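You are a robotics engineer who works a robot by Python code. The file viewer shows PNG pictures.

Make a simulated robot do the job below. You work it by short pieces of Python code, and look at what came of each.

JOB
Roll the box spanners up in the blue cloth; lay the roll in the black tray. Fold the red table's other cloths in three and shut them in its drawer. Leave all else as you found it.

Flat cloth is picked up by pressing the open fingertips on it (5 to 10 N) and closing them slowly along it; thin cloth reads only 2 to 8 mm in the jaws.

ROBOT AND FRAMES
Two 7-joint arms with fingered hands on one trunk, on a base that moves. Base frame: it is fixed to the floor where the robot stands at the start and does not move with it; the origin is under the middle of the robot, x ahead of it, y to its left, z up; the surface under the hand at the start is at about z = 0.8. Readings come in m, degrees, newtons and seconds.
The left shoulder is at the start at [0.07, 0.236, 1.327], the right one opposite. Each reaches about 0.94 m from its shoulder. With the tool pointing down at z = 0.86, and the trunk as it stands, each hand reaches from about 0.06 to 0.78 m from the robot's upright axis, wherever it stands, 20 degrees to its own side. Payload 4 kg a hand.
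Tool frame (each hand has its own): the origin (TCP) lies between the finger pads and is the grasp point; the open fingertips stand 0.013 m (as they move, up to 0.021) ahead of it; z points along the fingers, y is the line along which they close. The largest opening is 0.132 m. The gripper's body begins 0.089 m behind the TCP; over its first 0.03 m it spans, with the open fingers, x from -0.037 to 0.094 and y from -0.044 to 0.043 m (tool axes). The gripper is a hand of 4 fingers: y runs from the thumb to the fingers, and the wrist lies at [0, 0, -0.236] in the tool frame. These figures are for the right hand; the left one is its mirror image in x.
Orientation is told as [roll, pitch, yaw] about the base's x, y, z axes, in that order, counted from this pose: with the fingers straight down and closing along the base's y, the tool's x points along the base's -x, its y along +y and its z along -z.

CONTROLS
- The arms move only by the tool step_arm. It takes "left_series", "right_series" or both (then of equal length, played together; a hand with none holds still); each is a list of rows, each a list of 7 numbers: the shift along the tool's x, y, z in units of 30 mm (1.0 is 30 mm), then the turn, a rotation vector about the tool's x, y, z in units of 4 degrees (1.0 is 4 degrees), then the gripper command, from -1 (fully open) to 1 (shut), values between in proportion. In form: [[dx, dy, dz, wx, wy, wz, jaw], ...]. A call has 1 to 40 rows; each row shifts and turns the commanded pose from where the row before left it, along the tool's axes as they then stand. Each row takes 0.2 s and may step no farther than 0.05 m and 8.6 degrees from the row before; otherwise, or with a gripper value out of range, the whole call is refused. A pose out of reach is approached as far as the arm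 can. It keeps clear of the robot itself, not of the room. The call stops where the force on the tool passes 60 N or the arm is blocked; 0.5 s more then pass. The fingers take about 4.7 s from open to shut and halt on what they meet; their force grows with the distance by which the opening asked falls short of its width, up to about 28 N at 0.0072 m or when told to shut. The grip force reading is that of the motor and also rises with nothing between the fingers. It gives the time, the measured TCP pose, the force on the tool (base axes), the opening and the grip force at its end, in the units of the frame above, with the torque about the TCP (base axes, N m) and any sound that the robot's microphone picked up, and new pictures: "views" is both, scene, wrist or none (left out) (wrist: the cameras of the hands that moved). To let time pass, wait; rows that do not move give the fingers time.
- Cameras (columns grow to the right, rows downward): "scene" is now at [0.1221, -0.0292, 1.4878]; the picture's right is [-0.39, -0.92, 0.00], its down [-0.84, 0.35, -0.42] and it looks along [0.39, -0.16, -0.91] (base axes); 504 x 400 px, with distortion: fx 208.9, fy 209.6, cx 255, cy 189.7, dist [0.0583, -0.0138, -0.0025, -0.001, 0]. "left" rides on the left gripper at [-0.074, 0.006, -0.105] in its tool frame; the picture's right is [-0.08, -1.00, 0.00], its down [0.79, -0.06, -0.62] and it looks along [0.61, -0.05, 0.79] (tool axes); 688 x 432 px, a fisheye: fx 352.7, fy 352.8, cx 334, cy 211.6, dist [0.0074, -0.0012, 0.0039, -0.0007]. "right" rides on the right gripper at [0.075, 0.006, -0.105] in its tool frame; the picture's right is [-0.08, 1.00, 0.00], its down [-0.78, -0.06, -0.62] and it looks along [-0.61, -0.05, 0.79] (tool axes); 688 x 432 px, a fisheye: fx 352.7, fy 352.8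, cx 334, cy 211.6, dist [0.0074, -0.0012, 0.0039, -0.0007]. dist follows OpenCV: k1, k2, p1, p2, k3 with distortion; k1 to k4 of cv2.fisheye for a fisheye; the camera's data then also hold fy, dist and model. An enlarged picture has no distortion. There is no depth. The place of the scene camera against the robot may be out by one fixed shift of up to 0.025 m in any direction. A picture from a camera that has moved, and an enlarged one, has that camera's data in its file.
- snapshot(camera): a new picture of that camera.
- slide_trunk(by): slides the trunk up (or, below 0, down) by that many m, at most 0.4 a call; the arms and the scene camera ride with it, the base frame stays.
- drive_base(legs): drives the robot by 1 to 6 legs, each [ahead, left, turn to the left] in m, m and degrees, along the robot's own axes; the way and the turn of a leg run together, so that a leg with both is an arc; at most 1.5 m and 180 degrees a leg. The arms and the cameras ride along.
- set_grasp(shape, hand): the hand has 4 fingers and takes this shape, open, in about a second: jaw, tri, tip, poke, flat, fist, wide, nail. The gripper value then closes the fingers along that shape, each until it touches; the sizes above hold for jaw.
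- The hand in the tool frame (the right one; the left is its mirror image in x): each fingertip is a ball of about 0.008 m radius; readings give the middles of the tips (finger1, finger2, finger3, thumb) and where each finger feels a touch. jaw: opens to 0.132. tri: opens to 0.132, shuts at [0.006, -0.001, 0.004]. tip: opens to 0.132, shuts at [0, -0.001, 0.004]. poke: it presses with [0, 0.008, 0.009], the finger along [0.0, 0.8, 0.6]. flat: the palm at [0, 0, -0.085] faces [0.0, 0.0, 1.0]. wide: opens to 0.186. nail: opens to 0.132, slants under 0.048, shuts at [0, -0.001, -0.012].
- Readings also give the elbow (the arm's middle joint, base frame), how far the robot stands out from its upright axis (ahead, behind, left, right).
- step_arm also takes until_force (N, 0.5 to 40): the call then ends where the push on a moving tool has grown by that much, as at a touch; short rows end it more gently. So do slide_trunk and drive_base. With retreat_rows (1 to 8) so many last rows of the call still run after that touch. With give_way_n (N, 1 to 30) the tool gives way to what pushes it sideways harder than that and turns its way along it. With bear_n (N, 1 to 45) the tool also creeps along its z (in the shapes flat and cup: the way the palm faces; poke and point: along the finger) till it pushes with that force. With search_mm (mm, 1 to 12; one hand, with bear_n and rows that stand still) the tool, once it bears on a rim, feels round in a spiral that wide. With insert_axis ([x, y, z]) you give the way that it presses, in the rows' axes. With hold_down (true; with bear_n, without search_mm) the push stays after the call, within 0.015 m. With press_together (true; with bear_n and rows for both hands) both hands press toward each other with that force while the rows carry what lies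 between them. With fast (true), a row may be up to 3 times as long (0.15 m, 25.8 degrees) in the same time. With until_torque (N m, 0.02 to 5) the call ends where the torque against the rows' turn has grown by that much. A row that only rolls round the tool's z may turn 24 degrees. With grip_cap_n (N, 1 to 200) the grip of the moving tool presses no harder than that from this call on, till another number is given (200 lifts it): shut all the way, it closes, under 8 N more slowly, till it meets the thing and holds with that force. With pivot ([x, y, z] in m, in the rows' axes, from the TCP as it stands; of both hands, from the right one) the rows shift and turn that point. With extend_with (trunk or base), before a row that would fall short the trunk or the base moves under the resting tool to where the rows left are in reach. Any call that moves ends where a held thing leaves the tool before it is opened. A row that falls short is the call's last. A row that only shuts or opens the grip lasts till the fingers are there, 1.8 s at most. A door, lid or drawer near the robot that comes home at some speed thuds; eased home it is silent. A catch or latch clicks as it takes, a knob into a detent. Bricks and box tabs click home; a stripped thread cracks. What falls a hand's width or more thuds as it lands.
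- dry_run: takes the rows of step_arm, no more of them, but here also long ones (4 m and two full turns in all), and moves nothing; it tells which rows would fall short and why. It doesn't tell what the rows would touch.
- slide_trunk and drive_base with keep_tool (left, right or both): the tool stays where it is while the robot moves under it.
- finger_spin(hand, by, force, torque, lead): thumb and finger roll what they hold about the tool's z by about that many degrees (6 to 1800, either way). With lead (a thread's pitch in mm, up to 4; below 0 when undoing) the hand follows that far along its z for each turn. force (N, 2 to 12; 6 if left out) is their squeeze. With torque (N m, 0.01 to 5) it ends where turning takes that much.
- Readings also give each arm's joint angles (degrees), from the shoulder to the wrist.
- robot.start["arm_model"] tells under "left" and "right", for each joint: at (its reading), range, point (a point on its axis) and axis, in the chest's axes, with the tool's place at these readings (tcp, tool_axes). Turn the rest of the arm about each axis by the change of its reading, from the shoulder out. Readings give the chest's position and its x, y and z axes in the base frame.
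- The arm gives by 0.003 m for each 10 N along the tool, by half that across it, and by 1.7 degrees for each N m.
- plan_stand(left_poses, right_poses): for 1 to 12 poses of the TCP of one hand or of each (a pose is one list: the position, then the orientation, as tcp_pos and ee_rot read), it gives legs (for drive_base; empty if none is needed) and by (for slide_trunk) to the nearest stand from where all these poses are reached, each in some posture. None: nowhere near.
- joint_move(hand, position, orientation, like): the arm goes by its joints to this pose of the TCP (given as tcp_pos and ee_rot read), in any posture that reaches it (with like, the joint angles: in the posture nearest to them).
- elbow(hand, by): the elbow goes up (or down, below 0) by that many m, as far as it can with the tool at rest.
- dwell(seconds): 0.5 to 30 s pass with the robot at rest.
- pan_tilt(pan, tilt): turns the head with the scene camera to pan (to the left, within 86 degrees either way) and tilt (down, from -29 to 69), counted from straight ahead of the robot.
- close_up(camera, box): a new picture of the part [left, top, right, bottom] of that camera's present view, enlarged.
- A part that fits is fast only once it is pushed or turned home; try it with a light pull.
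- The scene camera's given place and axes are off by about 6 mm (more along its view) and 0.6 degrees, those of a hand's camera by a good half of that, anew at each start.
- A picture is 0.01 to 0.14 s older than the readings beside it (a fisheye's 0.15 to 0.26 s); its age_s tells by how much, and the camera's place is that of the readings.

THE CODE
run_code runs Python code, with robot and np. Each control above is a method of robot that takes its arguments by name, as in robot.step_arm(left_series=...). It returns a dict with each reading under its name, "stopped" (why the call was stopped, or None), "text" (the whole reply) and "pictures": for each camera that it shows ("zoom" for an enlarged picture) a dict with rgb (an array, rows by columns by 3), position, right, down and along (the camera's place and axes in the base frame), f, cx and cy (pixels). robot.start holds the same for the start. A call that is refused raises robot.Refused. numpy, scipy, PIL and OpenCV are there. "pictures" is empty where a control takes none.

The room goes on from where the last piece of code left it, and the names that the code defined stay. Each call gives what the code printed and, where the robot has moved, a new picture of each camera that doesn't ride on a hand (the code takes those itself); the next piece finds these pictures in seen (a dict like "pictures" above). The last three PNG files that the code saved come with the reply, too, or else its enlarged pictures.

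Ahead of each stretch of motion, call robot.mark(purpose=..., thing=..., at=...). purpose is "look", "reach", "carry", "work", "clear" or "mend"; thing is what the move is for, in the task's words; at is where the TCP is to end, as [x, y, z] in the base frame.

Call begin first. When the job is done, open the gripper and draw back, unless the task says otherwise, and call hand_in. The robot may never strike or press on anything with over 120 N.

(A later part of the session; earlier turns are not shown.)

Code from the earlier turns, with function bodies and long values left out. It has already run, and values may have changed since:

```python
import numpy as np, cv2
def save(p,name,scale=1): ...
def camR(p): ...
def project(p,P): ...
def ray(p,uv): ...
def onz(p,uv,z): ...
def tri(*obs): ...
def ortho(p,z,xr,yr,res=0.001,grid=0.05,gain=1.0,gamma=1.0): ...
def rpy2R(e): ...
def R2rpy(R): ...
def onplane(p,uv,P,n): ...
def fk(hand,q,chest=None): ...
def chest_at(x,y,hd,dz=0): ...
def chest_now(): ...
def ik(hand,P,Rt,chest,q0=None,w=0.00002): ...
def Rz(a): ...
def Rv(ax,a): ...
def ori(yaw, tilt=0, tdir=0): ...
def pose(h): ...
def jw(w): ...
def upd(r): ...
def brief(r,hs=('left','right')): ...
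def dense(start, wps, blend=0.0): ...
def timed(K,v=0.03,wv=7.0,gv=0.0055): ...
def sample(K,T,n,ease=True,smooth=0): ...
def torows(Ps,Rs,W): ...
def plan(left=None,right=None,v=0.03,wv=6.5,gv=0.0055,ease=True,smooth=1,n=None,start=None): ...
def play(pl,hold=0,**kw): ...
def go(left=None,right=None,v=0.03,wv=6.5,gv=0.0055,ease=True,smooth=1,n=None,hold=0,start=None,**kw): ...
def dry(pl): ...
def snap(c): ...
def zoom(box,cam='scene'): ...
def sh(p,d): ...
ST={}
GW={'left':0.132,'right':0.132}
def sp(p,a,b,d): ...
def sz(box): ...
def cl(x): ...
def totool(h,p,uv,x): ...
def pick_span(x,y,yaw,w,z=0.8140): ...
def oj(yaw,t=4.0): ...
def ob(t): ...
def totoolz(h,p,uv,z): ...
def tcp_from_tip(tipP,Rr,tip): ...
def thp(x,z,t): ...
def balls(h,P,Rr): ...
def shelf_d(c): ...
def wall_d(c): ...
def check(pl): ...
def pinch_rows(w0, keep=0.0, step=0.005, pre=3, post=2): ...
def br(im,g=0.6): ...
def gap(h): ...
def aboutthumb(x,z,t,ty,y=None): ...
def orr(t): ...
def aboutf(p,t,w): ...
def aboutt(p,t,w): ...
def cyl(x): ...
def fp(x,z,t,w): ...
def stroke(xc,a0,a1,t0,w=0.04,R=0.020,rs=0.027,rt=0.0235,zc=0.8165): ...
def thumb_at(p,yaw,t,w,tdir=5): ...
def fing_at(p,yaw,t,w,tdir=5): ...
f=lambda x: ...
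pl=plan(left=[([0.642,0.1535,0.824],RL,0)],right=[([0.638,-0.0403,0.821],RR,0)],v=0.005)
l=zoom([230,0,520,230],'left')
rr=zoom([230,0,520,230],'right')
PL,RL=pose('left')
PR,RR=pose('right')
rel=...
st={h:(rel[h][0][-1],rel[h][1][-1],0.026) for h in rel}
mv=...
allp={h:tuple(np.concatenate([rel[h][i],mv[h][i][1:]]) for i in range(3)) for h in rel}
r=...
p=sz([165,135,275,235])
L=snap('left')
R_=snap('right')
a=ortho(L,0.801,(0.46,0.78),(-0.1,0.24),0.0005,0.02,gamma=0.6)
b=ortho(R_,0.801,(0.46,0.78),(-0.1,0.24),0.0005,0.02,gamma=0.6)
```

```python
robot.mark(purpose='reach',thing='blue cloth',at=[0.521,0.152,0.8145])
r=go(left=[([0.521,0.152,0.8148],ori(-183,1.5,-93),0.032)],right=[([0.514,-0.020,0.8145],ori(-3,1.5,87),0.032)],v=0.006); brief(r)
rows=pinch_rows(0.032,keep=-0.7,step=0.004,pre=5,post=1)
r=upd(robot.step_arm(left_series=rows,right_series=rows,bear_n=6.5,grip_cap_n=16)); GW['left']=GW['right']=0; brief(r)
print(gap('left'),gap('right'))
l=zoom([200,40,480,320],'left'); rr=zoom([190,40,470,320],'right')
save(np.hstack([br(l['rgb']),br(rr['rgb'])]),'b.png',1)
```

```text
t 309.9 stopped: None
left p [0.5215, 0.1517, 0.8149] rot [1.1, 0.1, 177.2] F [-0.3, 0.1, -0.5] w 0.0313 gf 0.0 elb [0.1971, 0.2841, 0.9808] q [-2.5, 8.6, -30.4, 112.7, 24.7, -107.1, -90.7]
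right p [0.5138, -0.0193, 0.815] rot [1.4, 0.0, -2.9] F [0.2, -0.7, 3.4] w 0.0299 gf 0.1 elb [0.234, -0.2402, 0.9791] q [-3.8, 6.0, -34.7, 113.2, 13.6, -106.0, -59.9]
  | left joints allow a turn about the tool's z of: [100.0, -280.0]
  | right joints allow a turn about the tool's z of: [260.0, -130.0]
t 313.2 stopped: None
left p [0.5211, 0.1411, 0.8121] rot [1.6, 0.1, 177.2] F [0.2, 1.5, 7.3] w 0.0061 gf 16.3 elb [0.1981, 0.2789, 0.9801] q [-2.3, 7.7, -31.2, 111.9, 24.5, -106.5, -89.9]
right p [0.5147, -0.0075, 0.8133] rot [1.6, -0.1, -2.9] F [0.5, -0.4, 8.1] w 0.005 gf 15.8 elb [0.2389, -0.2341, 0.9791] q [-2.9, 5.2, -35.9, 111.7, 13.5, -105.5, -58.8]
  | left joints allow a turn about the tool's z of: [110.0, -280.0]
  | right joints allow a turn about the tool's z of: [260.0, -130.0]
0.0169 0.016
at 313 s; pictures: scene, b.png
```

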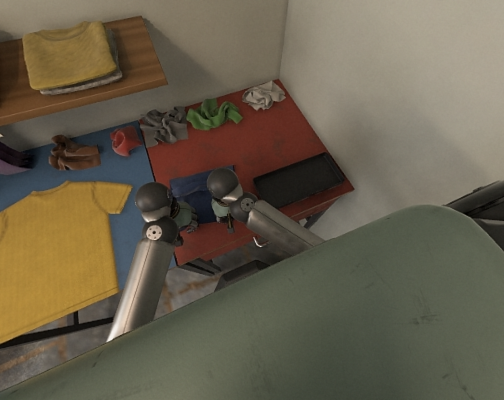

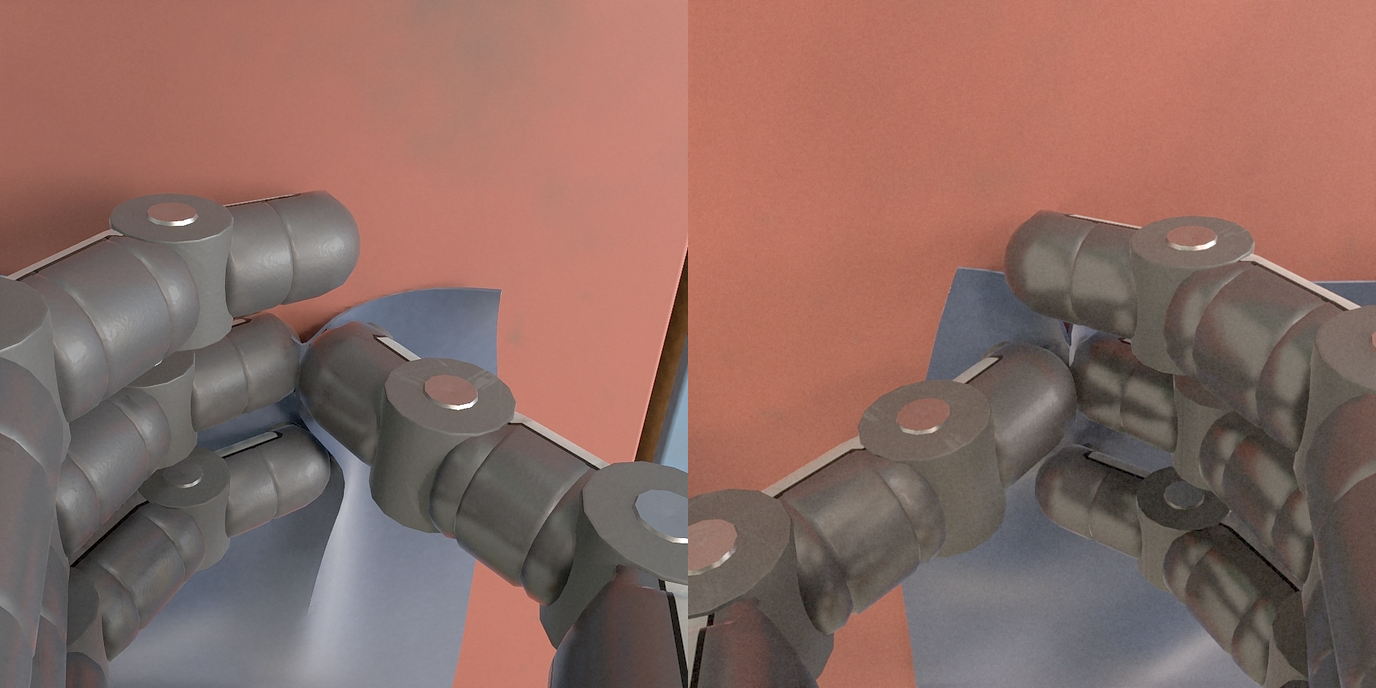

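```python
robot.mark(purpose='work',thing='blue cloth',at=[0.60,0.141,0.908])
def arcw(h,pts):
    y0=0.141 if h=='left' else -0.0075; yaw=-183 if h=='left' else -3
    return [([x,y0,z],ori(yaw,t,0),0) for x,z,t in pts]
pl=plan(left=arcw('left',[(0.525,0.835,2),(0.545,0.872,7),(0.585,0.903,10)]),right=arcw('right',[(0.519,0.836,2),(0.540,0.875,7),(0.582,0.907,10)]),v=0.014)
check(pl); print(dry(pl)[:80])
r=play(pl); brief(r); print(gap('left'),gap('right'))
p=sz([165,135,275,235]); save(br(p['rgb']),'a.png',1.5)
L=snap('left'); R_=snap('right')
save(np.hstack([br(L['rgb']),br(R_['rgb'])]),'b.png',1)
```

```text
rows 11 clear: shelf 0.196 wall 0.401 hands 0.055
every row is in reach
left fingertips at the last pose, as now bent (base frame)
t 314.5 stopped: stopped in row 4 (right hand): the held thing left the tool; the commanded pose is now the measured one
left p [0.5315, 0.1408, 0.8439] rot [-0.3, 3.5, 176.7] F [-0.2, -0.2, -1.0] w 0.0032 gf 15.8 elb [0.2119, 0.2979, 0.9831] q [0.5, 11.0, -34.8, 116.4, 23.1, -108.8, -84.7]
right p [0.5267, -0.0085, 0.8472] rot [0.0, -3.7, -3.3] F [0.3, -0.2, 0.4] w 0.0 gf 7.6 elb [0.264, -0.2479, 0.9809] q [1.2, 8.1, -39.8, 115.8, 12.3, -109.4, -52.9]
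  | left joints allow a turn about the tool's z of: [110.0, -270.0]
  | right joints allow a turn about the tool's z of: [240.0, -140.0]
  | stopped in row 4 (right hand): the held thing left the tool; the commanded pose is now the measured one
0.0171 0.0138
at 315 s; pictures: scene, a.png, b.png
```

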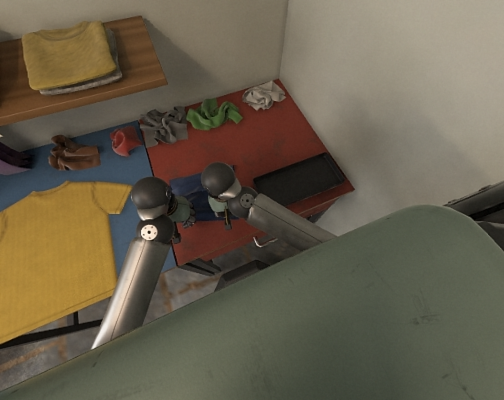

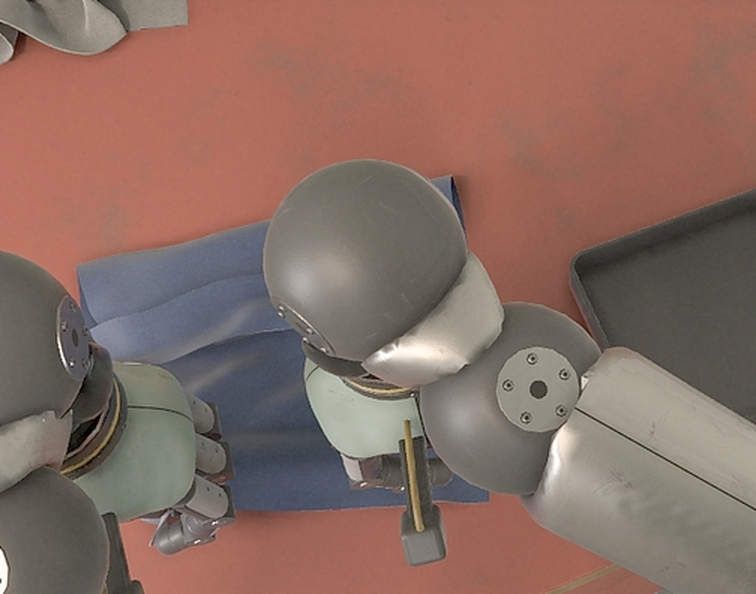

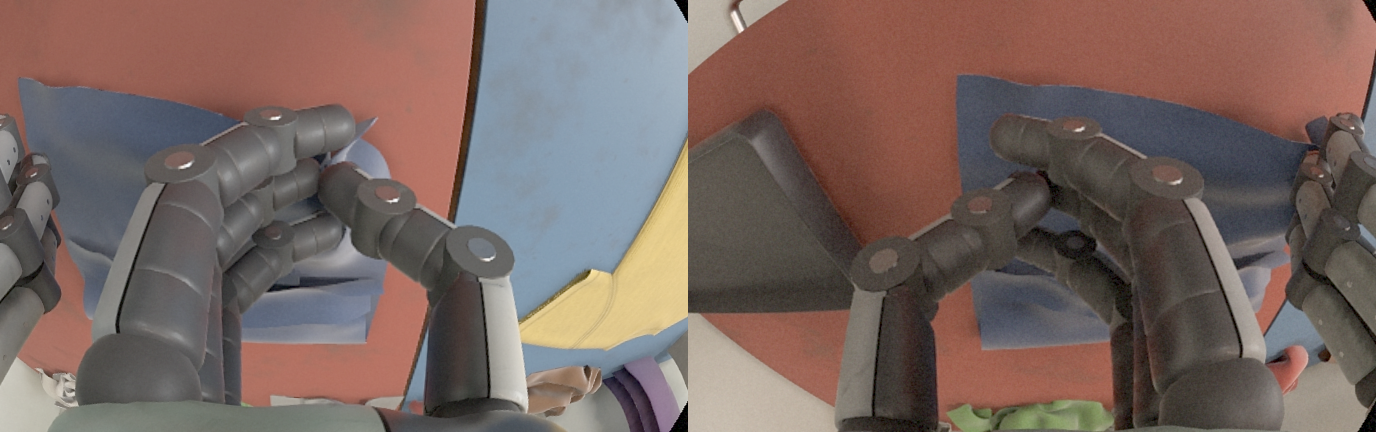

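```python
for nm,uv in [('corner',(957-688,75)),('edge',(1030-688,85)),('edge',(1100-688,88)),('side',(958-688,150)),('side',(962-688,200))]:
    print(nm,f(onz(R_,uv,0.801)))
rr=zoom([220,40,500,260],'right'); l=zoom([260,70,440,270],'left')
save(br(rr['rgb']),'a.png'); save(br(l['rgb']),'b.png')
print(ST['left_fingertips'],ST['right_fingertips'])
```

```text
corner [0.493, -0.0328, 0.801]
edge [0.5027, -0.0022, 0.801]
edge [0.5075, 0.0285, 0.801]
side [0.5309, -0.0413, 0.801]
side [0.5624, -0.0471, 0.801]
[[-0.0234, 0.0025, 0.0024], [0.0003, 0.0119, 0.0062], [0.023, 0.0017, 0.0021], [0.0003, -0.0043, 0.0006]] [[0.0234, -0.0033, 0.0015], [-0.0005, 0.0104, 0.0068], [-0.0232, -0.002, 0.0012], [0.0004, -0.0004, -0.0018]]
at 315 s; pictures: a.png, b.png
```

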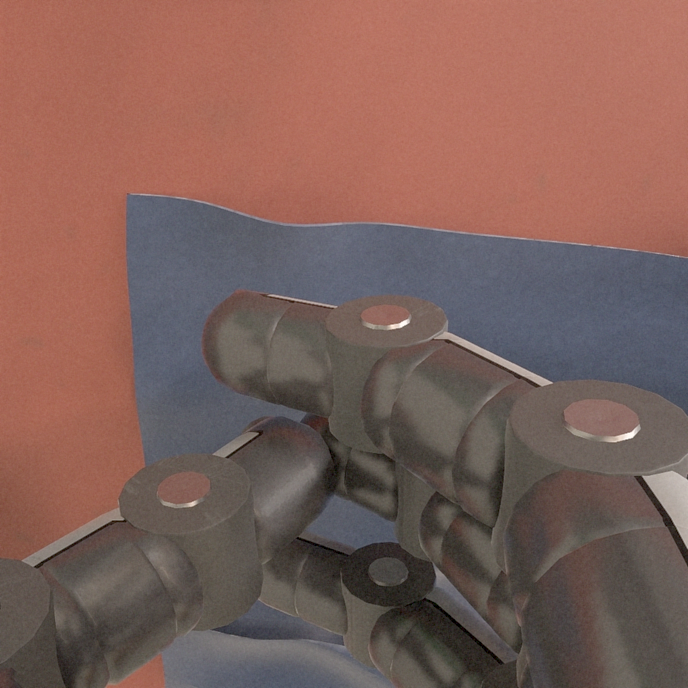

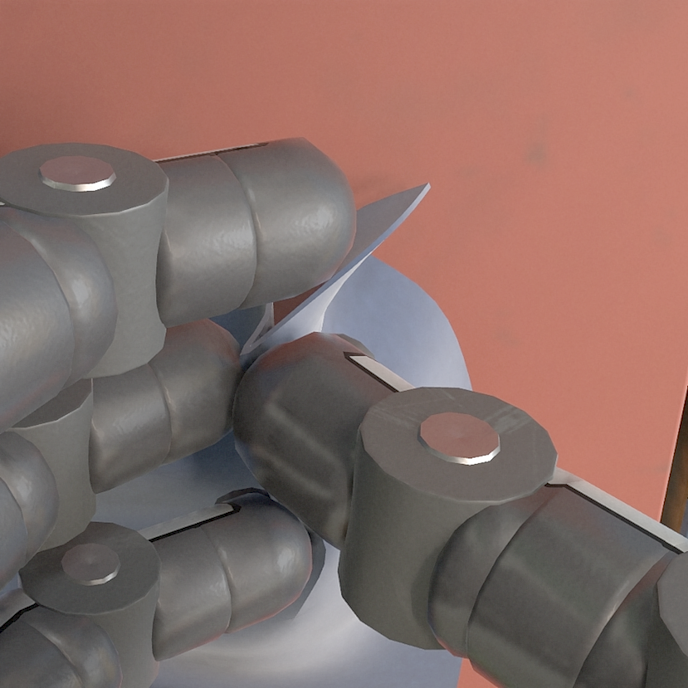

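```python
robot.mark(purpose='mend',thing='blue cloth',at=[0.514,0.001,0.8145])
PL,RL=pose('left')
pl=plan(left=[([0.530,0.134,0.833],RL,0)],right=[([0.519,-0.004,0.836],ori(-3,0,87),0.024),([0.515,0.0,0.828],ori(-3,0.3,87),0.034),([0.515,0.0,0.8148],ori(-3,0.3,87),0.034)],v=0.007)
check(pl); r=play(pl); brief(r)
R_=snap('right')
for nm,uv in []: pass
save(ortho(R_,0.801,(0.46,0.62),(-0.08,0.10),0.0003,0.02,gamma=0.6),'a.png')
```

```text
rows 11 clear: shelf 0.231 wall 0.405 hands 0.042
t 317.1 stopped: None
left p [0.5298, 0.1337, 0.8334] rot [-0.3, 3.5, 176.8] F [-0.2, 0.1, -0.7] w 0.0022 gf 16.5 elb [0.209, 0.2952, 0.983] q [0.0, 10.6, -35.7, 115.0, 23.0, -107.0, -83.9]
right p [0.5146, 0.0002, 0.8147] rot [0.4, 0.0, -3.0] F [0.1, -0.3, 0.6] w 0.0338 gf 0.0 elb [0.248, -0.2328, 0.9791] q [-1.2, 5.3, -38.1, 110.8, 12.6, -106.6, -55.7]
  | left joints allow a turn about the tool's z of: [110.0, -280.0]
  | right joints allow a turn about the tool's z of: [250.0, -140.0]
at 317 s; pictures: scene, a.png
```

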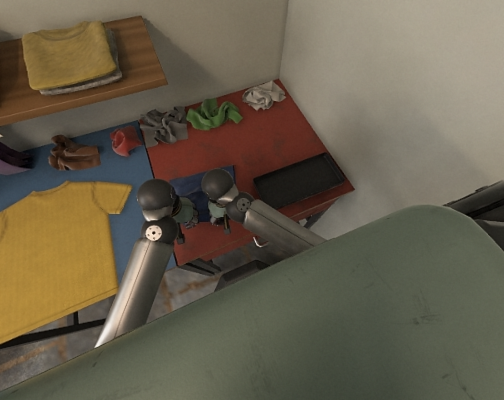

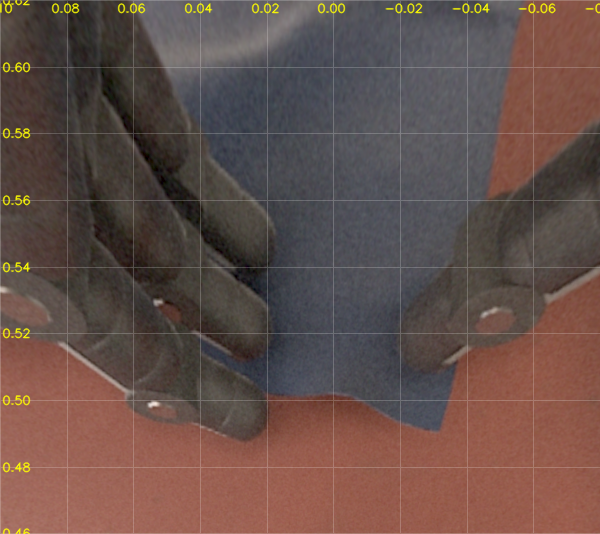

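```python
rows=pinch_rows(0.034,keep=-0.2,step=0.004,pre=5,post=1)
r=upd(robot.step_arm(right_series=rows,bear_n=7,grip_cap_n=16)); GW['right']=0; brief(r)
print(gap('left'),gap('right'))
rr=zoom([260,90,440,270],'right')
save(br(rr['rgb']),'b.png',1)
```

```text
t 322.4 stopped: None
left p [0.5297, 0.1334, 0.8335] rot [-0.3, 3.6, 176.7] F [-0.3, -0.1, -0.6] w 0.0022 gf 16.3 elb [0.2102, 0.295, 0.9829] q [0.1, 10.5, -35.7, 115.0, 23.0, -107.0, -84.0]
right p [0.5151, 0.0036, 0.8122] rot [0.5, -0.1, -3.0] F [0.1, -2.4, 9.2] w 0.0054 gf 16.0 elb [0.2488, -0.2309, 0.9792] q [-1.0, 4.9, -38.2, 110.0, 12.5, -106.1, -55.5]
  | right joints allow a turn about the tool's z of: [260.0, -140.0]
0.0163 0.0149
at 322 s; pictures: scene, b.png
```

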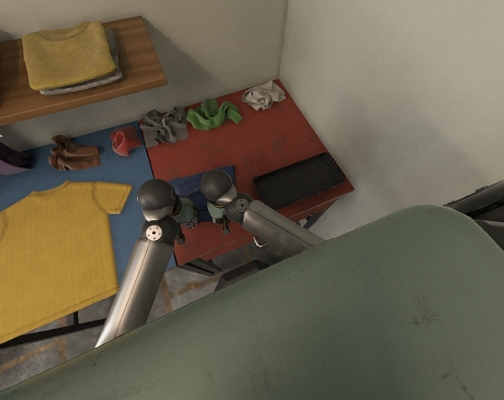

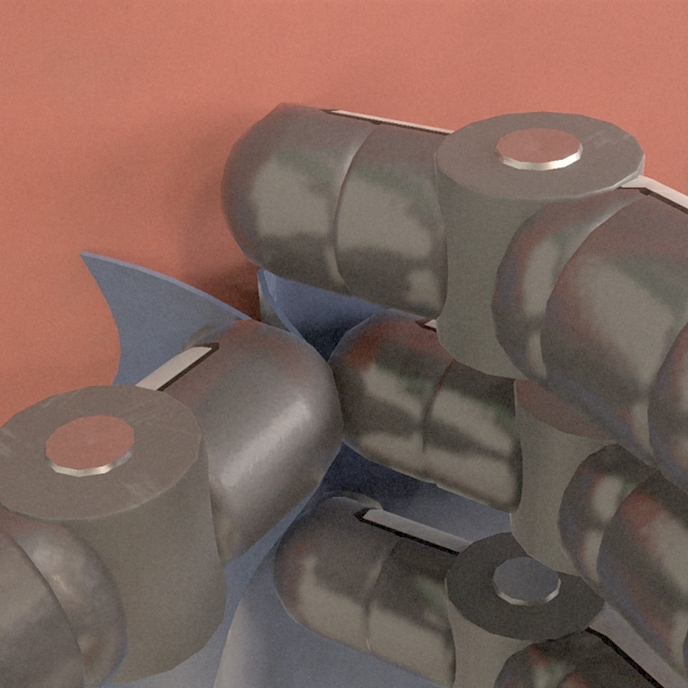

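```python
robot.mark(purpose='work',thing='blue cloth',at=[0.519,0.005,0.826])
PR,RR=pose('right')
r=go(right=[([0.519,0.005,0.828],RR,0)],v=0.005); brief(r,['right'])
print(gap('left'),gap('right'),ST['right_fingertips'])
rr=zoom([220,50,500,330],'right')
save(br(rr['rgb']),'b.png',1)
```

```text
t 323.9 stopped: stopped in row 6 (right hand): the held thing left the tool; the commanded pose is now the measured one
right p [0.5187, 0.0051, 0.8247] rot [0.3, 0.0, -3.0] F [0.4, -0.3, 0.4] w 0.0 gf 16.1 elb [0.2561, -0.2282, 0.98] q [0.0, 4.6, -38.3, 111.0, 12.2, -108.2, -55.1]
  | right joints allow a turn about the tool's z of: [250.0, -130.0]
  | stopped in row 6 (right hand): the held thing left the tool; the commanded pose is now the measured one
0.0163 0.0135 [[0.0233, -0.0014, 0.0019], [0.0002, 0.0118, 0.0058], [-0.0235, 0.0001, 0.0027], [0.0002, 0.0003, -0.0012]]
at 324 s; pictures: scene, b.png
```

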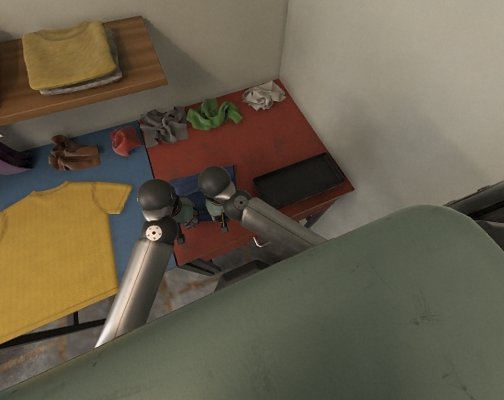

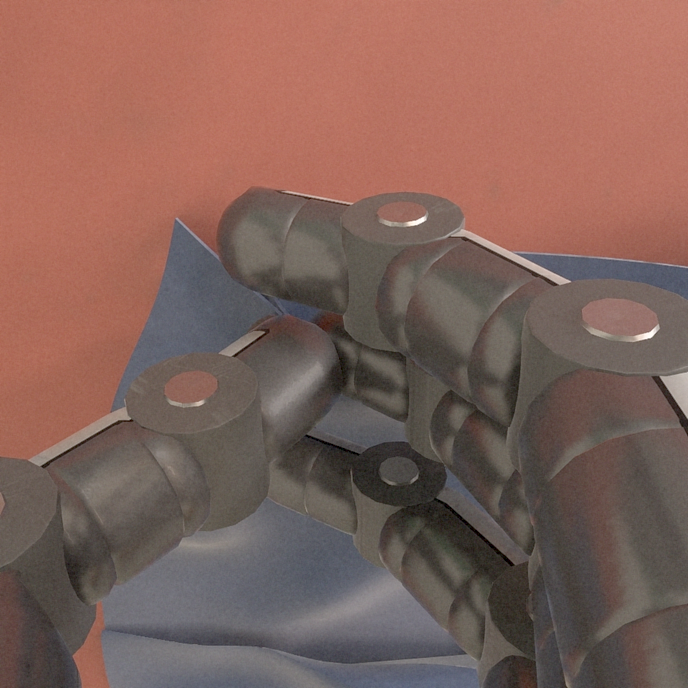

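```python
robot.mark(purpose='mend',thing='blue cloth',at=[0.517,0.003,0.828])
r=go(right=[([0.518,0.003,0.829],ori(-3,1,87),0.030)],v=0.005,hold=1); brief(r,['right'])
rr=zoom([200,40,480,320],'right')
save(br(rr['rgb']),'b.png',1)
l=zoom([0,40,200,240],'left'); save(br(l['rgb']),'c.png',1)
p=sz([195,185,255,235]); save(br(p['rgb']),'a.png',1.4)
```

```text
t 326.4 stopped: None
right p [0.5179, 0.0025, 0.8291] rot [0.8, -0.1, -3.0] F [0.5, -0.1, 0.5] w 0.0292 gf 0.0 elb [0.2531, -0.229, 0.9792] q [-0.5, 4.7, -37.7, 112.2, 12.3, -108.6, -55.7]
  | right joints allow a turn about the tool's z of: [250.0, -130.0]
at 326 s; pictures: scene, b.png, c.png, a.png
```

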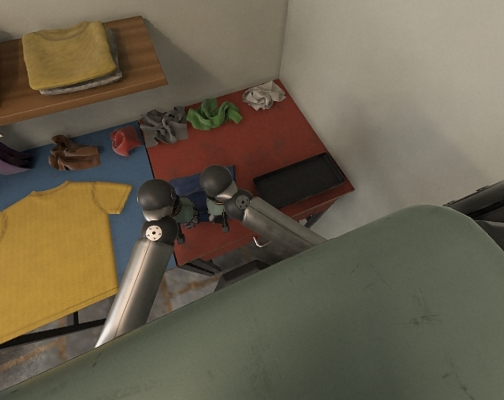

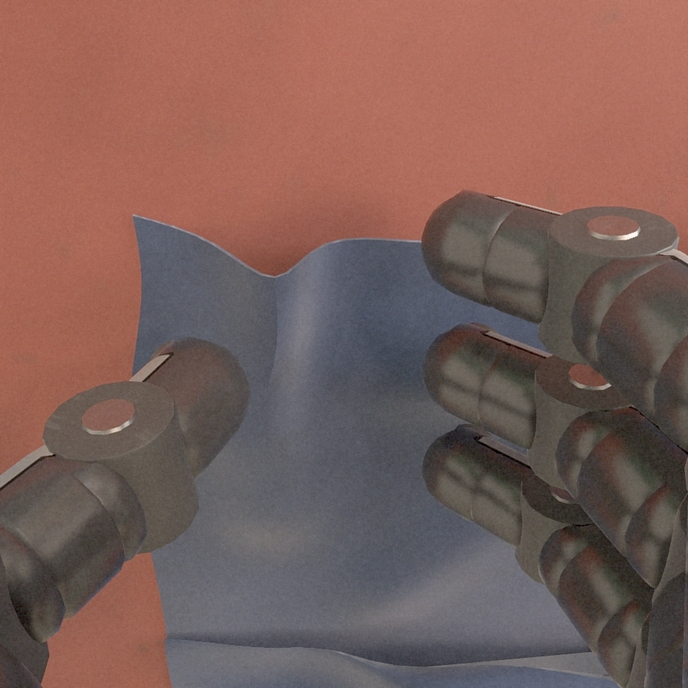

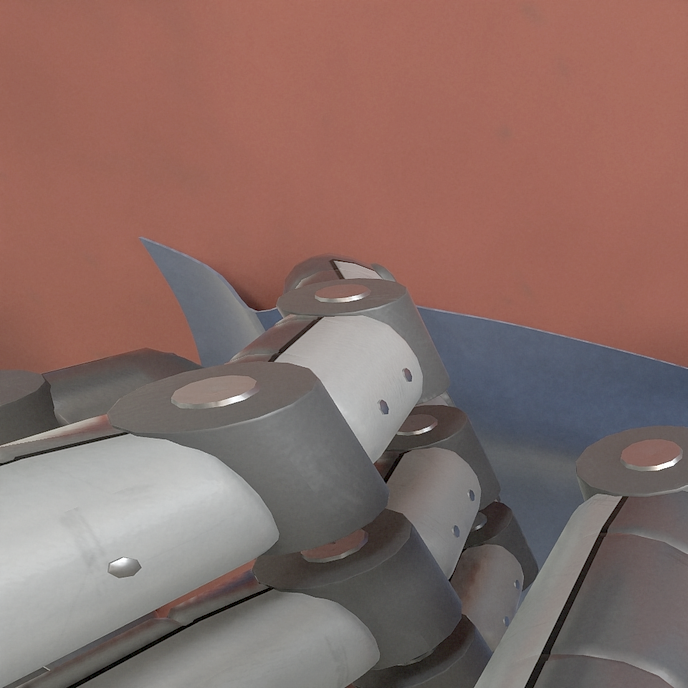

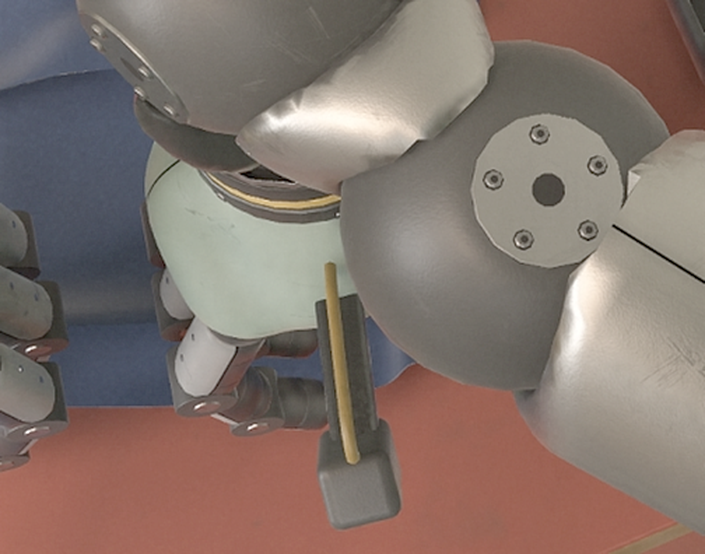

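```python
print(tri((rr,(134,215)),(l,(141,238)))); print(tri((rr,(275,275)),(l,(258,310))))
for z in (0.801,0.806,0.811):
    print(z,f(onz(rr,(134,215),z)),f(onz(rr,(275,275),z)),f(onz(rr,(350,239),z)),f(onz(rr,(290,400),z)),f(onz(rr,(135,365),z)),f(onz(rr,(165,640),z)))
```

```text
(array([ 0.4885, -0.0288,  0.8022]), [0.003743126775095004, 0.0037431267750948497])
(array([ 0.4988, -0.0045,  0.8123]), [0.003640793172793631, 0.003640793172793634])
0.801 [0.4929, -0.03, 0.801] [0.5084, -0.0065, 0.801] [0.503, 0.0087, 0.801] [0.5383, -0.0085, 0.801] [0.5247, -0.0392, 0.801] [0.6172, -0.0578, 0.801]
0.806 [0.4911, -0.0285, 0.806] [0.5059, -0.0059, 0.806] [0.5008, 0.0088, 0.806] [0.5347, -0.0078, 0.806] [0.5217, -0.0374, 0.806] [0.6107, -0.0552, 0.806]
0.811 [0.4892, -0.027, 0.811] [0.5035, -0.0052, 0.811] [0.4986, 0.0088, 0.811] [0.5312, -0.0071, 0.811] [0.5186, -0.0355, 0.811] [0.6042, -0.0527, 0.811]
at 326 s; pictures: none, as the robot has not moved
```

```python
r=go(right=[([0.512,-0.0045,0.822],ori(-4,1.5,87),0.028),([0.512,-0.0045,0.8146],ori(-4,1.5,87),0.028)],v=0.006); brief(r,['right'])
rows=pinch_rows(0.028,keep=0.0,step=0.004,pre=4,post=1)
r=upd(robot.step_arm(right_series=rows,bear_n=6,grip_cap_n=16)); GW['right']=0; brief(r,['right'])
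print(gap('left'),gap('right'),ST['right_fingertips'])
rr=zoom([260,90,440,270],'right')
save(br(rr['rgb']),'b.png',1)
```

```text
t 327.9 stopped: None
right p [0.5116, -0.0043, 0.8149] rot [1.6, 0.4, -3.8] F [0.5, -0.4, 2.7] w 0.0277 gf 0.1 elb [0.2379, -0.233, 0.9789] q [-3.0, 4.9, -36.1, 112.0, 12.7, -106.1, -56.9]
  | right joints allow a turn about the tool's z of: [260.0, -130.0]
t 331.8 stopped: None
right p [0.5125, -0.0035, 0.8124] rot [1.8, 0.2, -3.8] F [0.3, -1.5, 7.6] w 0.004 gf 16.1 elb [0.238, -0.2318, 0.979] q [-3.1, 4.7, -35.9, 111.6, 12.6, -105.5, -57.1]
  | left_mean force: [-0.11, -0.1, -0.75]
  | right_mean force: [0.3, -0.49, 5.38]
  | right joints allow a turn about the tool's z of: [260.0, -140.0]
0.0163 0.017 [[0.0228, 0.0026, 0.0017], [0.0, 0.0108, 0.0046], [-0.0231, 0.0033, 0.0026], [0.0002, -0.0054, -0.0006]]
at 332 s; pictures: scene, b.png
```

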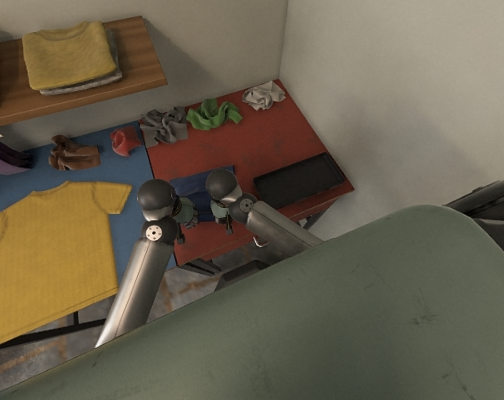

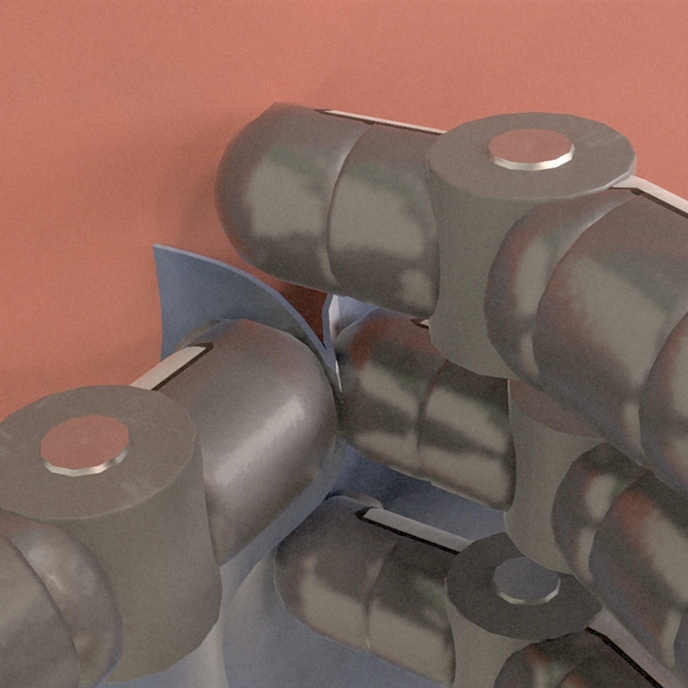

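```python
robot.mark(purpose='work',thing='blue cloth',at=[0.625,0.128,0.908])
def arcw(h,pts):
    yaw=-183 if h=='left' else -3.5
    return [([x,y,z],ori(yaw,t,0),0) for x,y,z,t in pts]
pl=plan(left=arcw('left',[(0.531,0.133,0.838,4),(0.548,0.132,0.868,7),(0.583,0.130,0.897,10),(0.625,0.128,0.906,10)]),
        right=arcw('right',[(0.519,-0.003,0.838,3),(0.540,-0.003,0.873,7),(0.579,-0.005,0.903,10),(0.623,-0.008,0.912,10)]),v=0.012)
check(pl)
r=play(pl); brief(r); print(gap('left'),gap('right'))
p=sz([165,135,275,235]); save(br(p['rgb']),'a.png',1.5)
L=snap('left'); R_=snap('right')
save(np.hstack([br(L['rgb']),br(R_['rgb'])]),'b.png',1)
```

```text
rows 16 clear: shelf 0.159 wall 0.392 hands 0.041
t 335.3 stopped: None
left p [0.6249, 0.1282, 0.9057] rot [-0.3, 9.7, 176.9] F [-0.5, -0.2, -1.2] w 0.0022 gf 16.3 elb [0.2899, 0.271, 0.995] q [12.9, 5.2, -32.3, 110.5, 19.9, -111.0, -84.6]
right p [0.6228, -0.0092, 0.9094] rot [0.4, -9.9, -3.7] F [0.4, -0.2, 0.5] w 0.0011 gf 16.4 elb [0.329, -0.2191, 0.9929] q [12.2, 3.8, -33.7, 111.7, 9.1, -112.2, -56.2]
  | left joints allow a turn about the tool's z of: [100.0, -270.0]
  | right joints allow a turn about the tool's z of: [240.0, -120.0]
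0.0163 0.0159
at 335 s; pictures: scene, a.png, b.png
```

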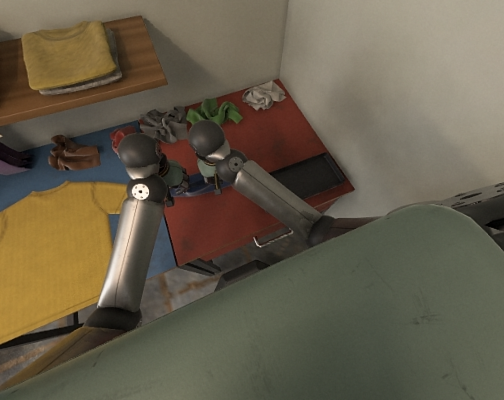

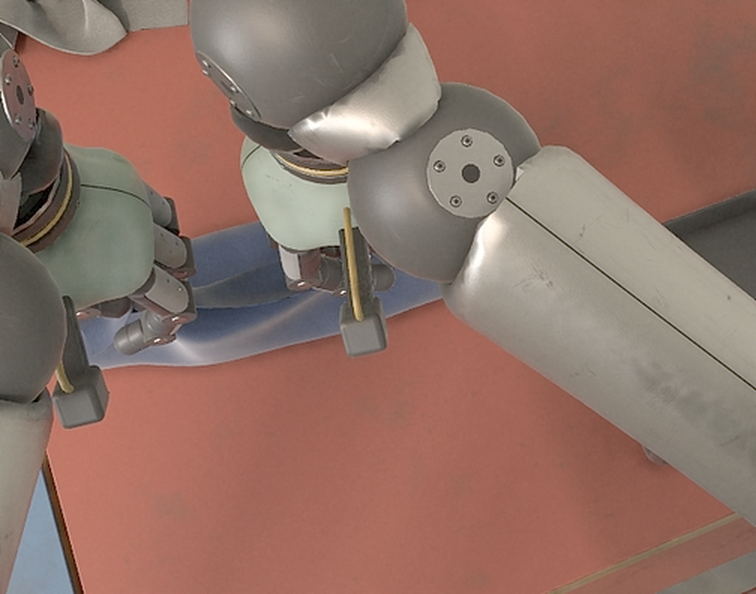

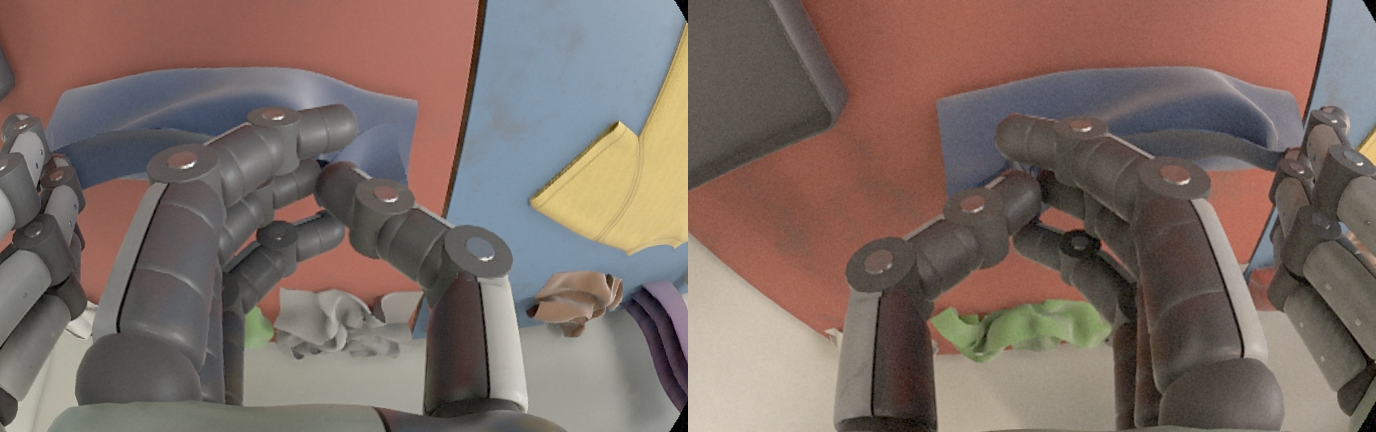

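```python
rr=zoom([380,40,640,220],'right'); l=zoom([20,40,280,220],'left')
save(np.vstack([br(rr['rgb']),br(l['rgb'])]),'b.png',1)
p=sz([178,160,228,200]); save(br(p['rgb']),'a.png',1.5)
```

```text
at 335 s; pictures: b.png, a.png
```

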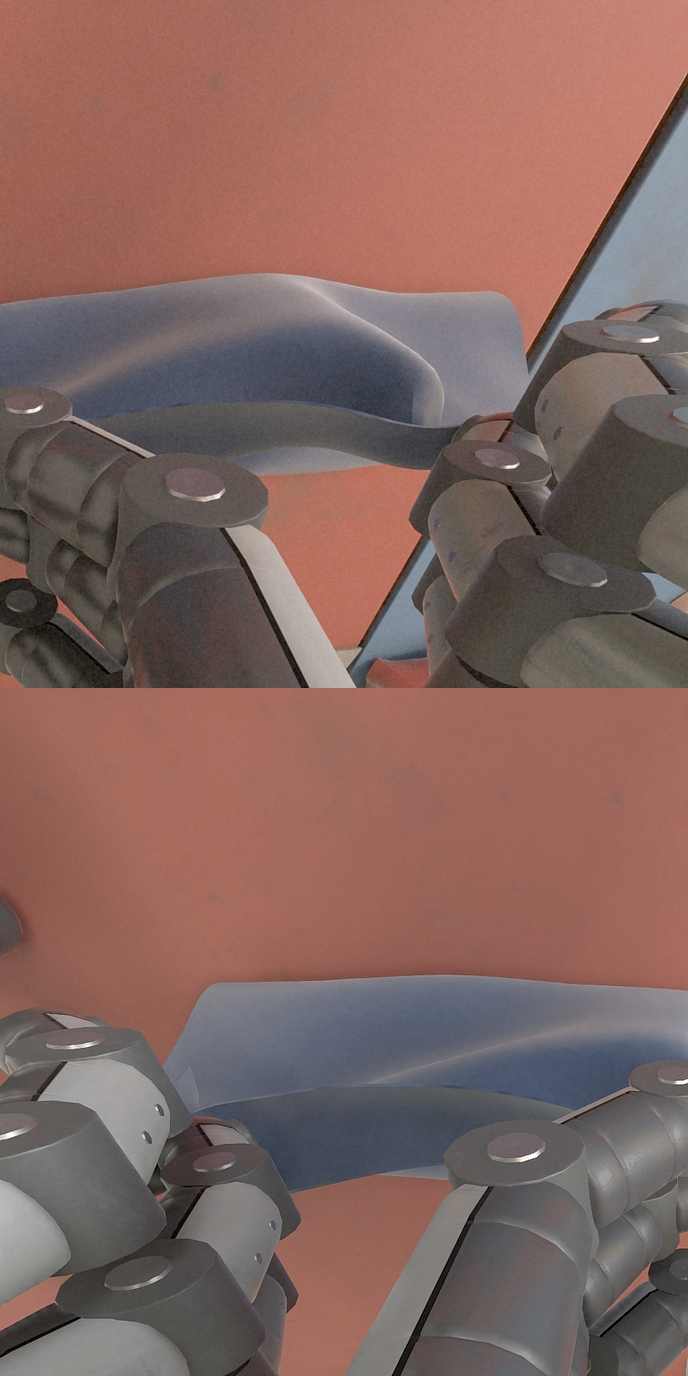

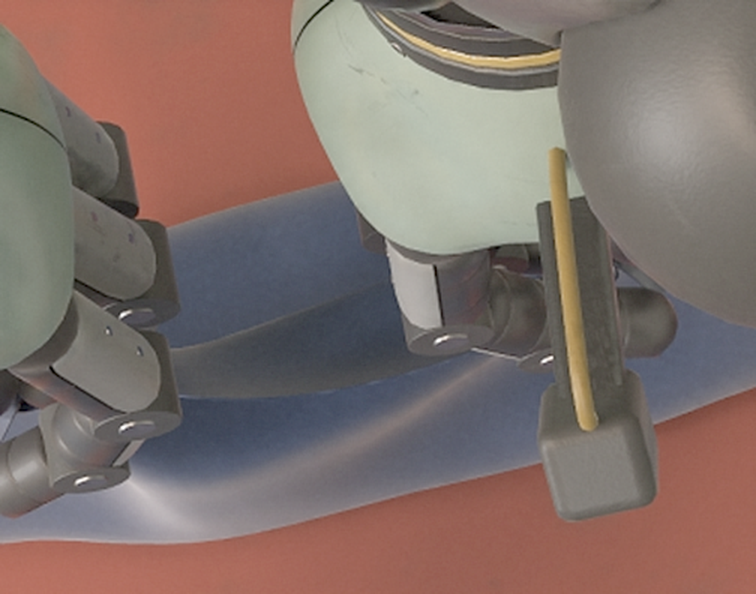

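```python
print('near fold',[f(onz(p,np.array(uv)/1.5,0.808)) for uv in [(20,540),(200,541),(520,470),(740,402)]])
print('far fold',[f(onz(p,np.array(uv)/1.5,0.815)) for uv in [(175,225),(330,185)]])
robot.mark(purpose='work',thing='blue cloth',at=[0.700,0.126,0.862])
pl=plan(left=arcw('left',[(0.660,0.127,0.898,8),(0.688,0.126,0.876,3),(0.700,0.126,0.860,0)]),
        right=arcw('right',[(0.660,-0.010,0.903,8),(0.690,-0.011,0.880,3),(0.704,-0.012,0.862,0)]),v=0.011)
check(pl); print(dry(pl)[:60])
r=play(pl); brief(r); print(gap('left'),gap('right'))
p=sz([165,135,255,215]); save(br(p['rgb']),'a.png',1.5)
L=snap('left'); R_=snap('right')
save(np.hstack([br(L['rgb']),br(R_['rgb'])]),'b.png',1)
```

```text
near fold [[0.6376, 0.1519, 0.808], [0.6245, 0.1113, 0.808], [0.6196, 0.0349, 0.808], [0.6212, -0.0198, 0.808]]
far fold [[0.7066, 0.1006, 0.815], [0.7062, 0.062, 0.815]]
rows 11 clear: shelf 0.050 wall 0.302 hands 0.043
every row is in reach
left fingertips at the last pose, as n
t 338.0 stopped: None
left p [0.7005, 0.1265, 0.861] rot [-0.3, 0.4, 177.1] F [-0.2, 0.2, -0.9] w 0.0022 gf 16.3 elb [0.359, 0.2201, 1.025] q [24.2, -4.9, -23.7, 82.7, 17.0, -107.1, -90.7]
right p [0.7037, -0.0108, 0.8625] rot [0.0, -0.3, -3.5] F [0.2, -0.1, 0.7] w 0.0011 gf 15.7 elb [0.3831, -0.161, 1.02] q [22.2, -6.0, -20.7, 85.2, 7.6, -107.8, -67.2]
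  | left joints allow a turn about the tool's z of: [90.0, -300.0]
  | right joints allow a turn about the tool's z of: [280.0, -60.0]
0.0163 0.0159
at 338 s; pictures: scene, a.png, b.png
```

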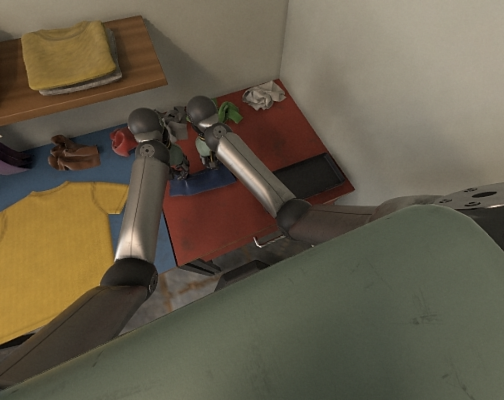

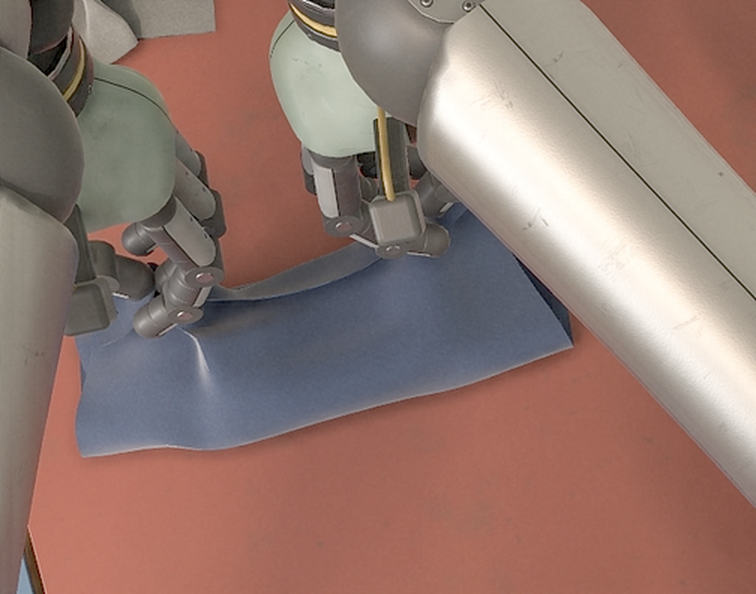

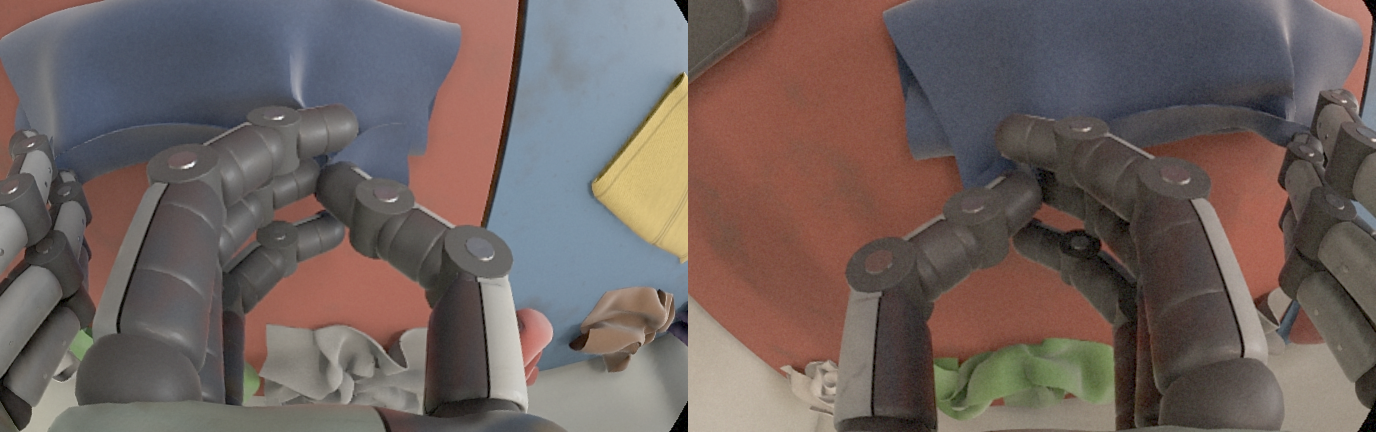

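```python
print('near fold',[f(onz(p,np.array(uv)/1.5,0.81)) for uv in [(85,456),(210,449),(400,398),(572,347)]])
print('R far corner',f(onz(R_,(915-688,158),0.812)),'R near',f(onz(R_,(885-688,13),0.81)))
print('L near',f(onz(L,(460,27),0.81)),f(onz(L,(0,42),0.81)))
print('edge mid',tri((p,np.array((300,292))/1.5),(R_,(1210-688,106))))
rr=zoom([150,0,380,230],'right'); l=zoom([280,0,510,230],'left')
save(np.hstack([br(l['rgb']),br(rr['rgb'])]),'b.png',1)
```

```text
near fold [[0.6451, 0.1784, 0.81], [0.6309, 0.1216, 0.81], [0.6298, 0.03, 0.81], [0.6313, -0.056, 0.81]]
R far corner [0.7082, -0.0684, 0.812] R near [0.6335, -0.0628, 0.81]
L near [0.6438, 0.1795, 0.81] [0.6304, -0.0652, 0.81]
edge mid (array([0.676, 0.06 , 0.855]), [0.002137594182106782, 0.00213759418210672])
at 338 s; pictures: b.png
```

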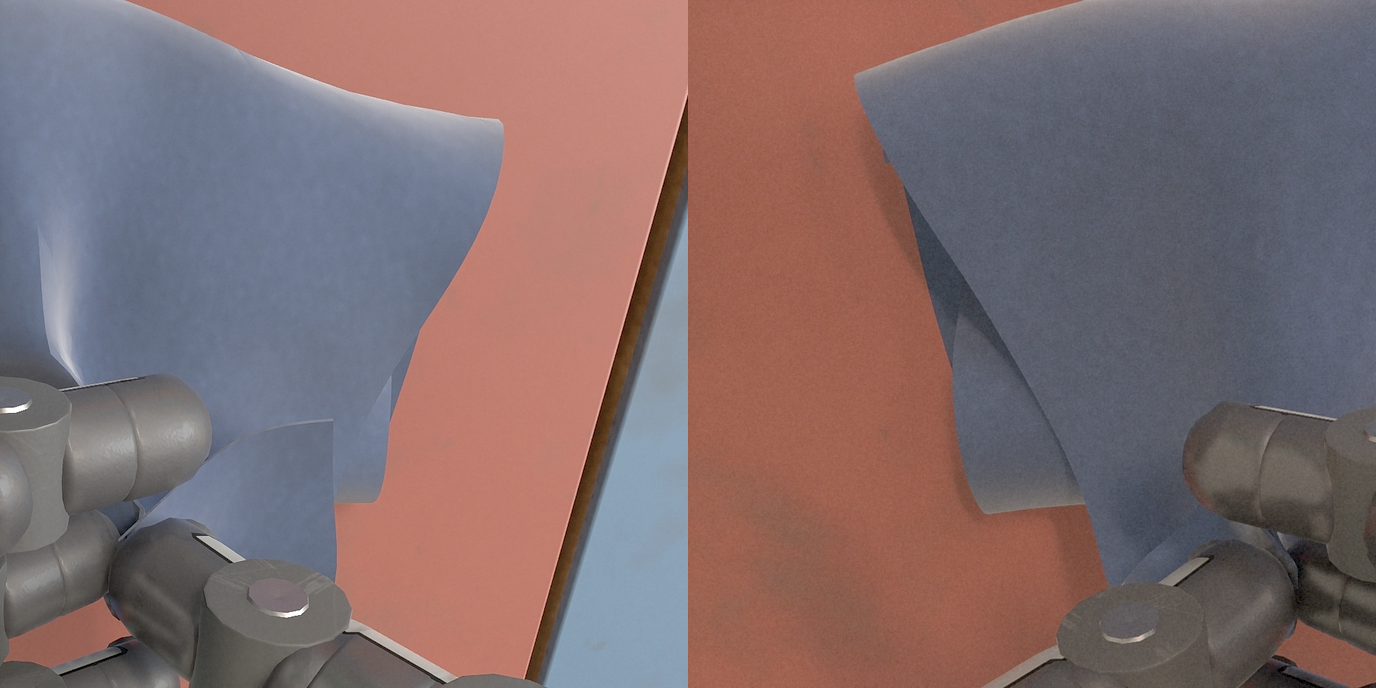

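```python
robot.mark(purpose='work',thing='blue cloth',at=[0.714,0.126,0.846])
pl=plan(left=[([0.711,0.126,0.848],ori(-183,-2,0),0),([0.716,0.128,0.846],ori(-183,-3,0),0.022)],
        right=[([0.717,-0.014,0.849],ori(-3.5,-2,0),0),([0.722,-0.017,0.847],ori(-3.5,-3,0),0.022)],v=0.005,gv=0.005,ease=False)
check(pl)
r=play(pl,hold=2); brief(r); print(gap('left'),gap('right'))
p=sz([165,135,255,215]); save(br(p['rgb']),'a.png',1.5)
L=snap('left'); R_=snap('right')
save(np.hstack([br(L['rgb']),br(R_['rgb'])]),'b.png',1)
```

```text
rows 9 clear: shelf 0.026 wall 0.278 hands 0.043
t 340.3 stopped: None
left p [0.7159, 0.1268, 0.8463] rot [0.2, -3.3, 177.1] F [0.3, -0.1, -0.9] w 0.0216 gf 0.1 elb [0.3801, 0.2079, 1.0391] q [28.2, -7.4, -20.5, 73.2, 15.8, -105.7, -92.0]
right p [0.7221, -0.018, 0.8474] rot [-0.2, 2.9, -3.4] F [0.5, -0.5, 0.4] w 0.0227 gf 0.0 elb [0.401, -0.152, 1.0322] q [25.8, -7.5, -16.9, 76.9, 6.7, -106.3, -69.5]
  | left_mean force: [0.22, -0.01, -0.93]
  | right_mean force: [0.4, -0.39, 0.26]
  | left joints allow a turn about the tool's z of: [110.0, -310.0]
  | right joints allow a turn about the tool's z of: [300.0, -90.0]
0.0396 0.0384
at 341 s; pictures: scene, a.png, b.png
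```

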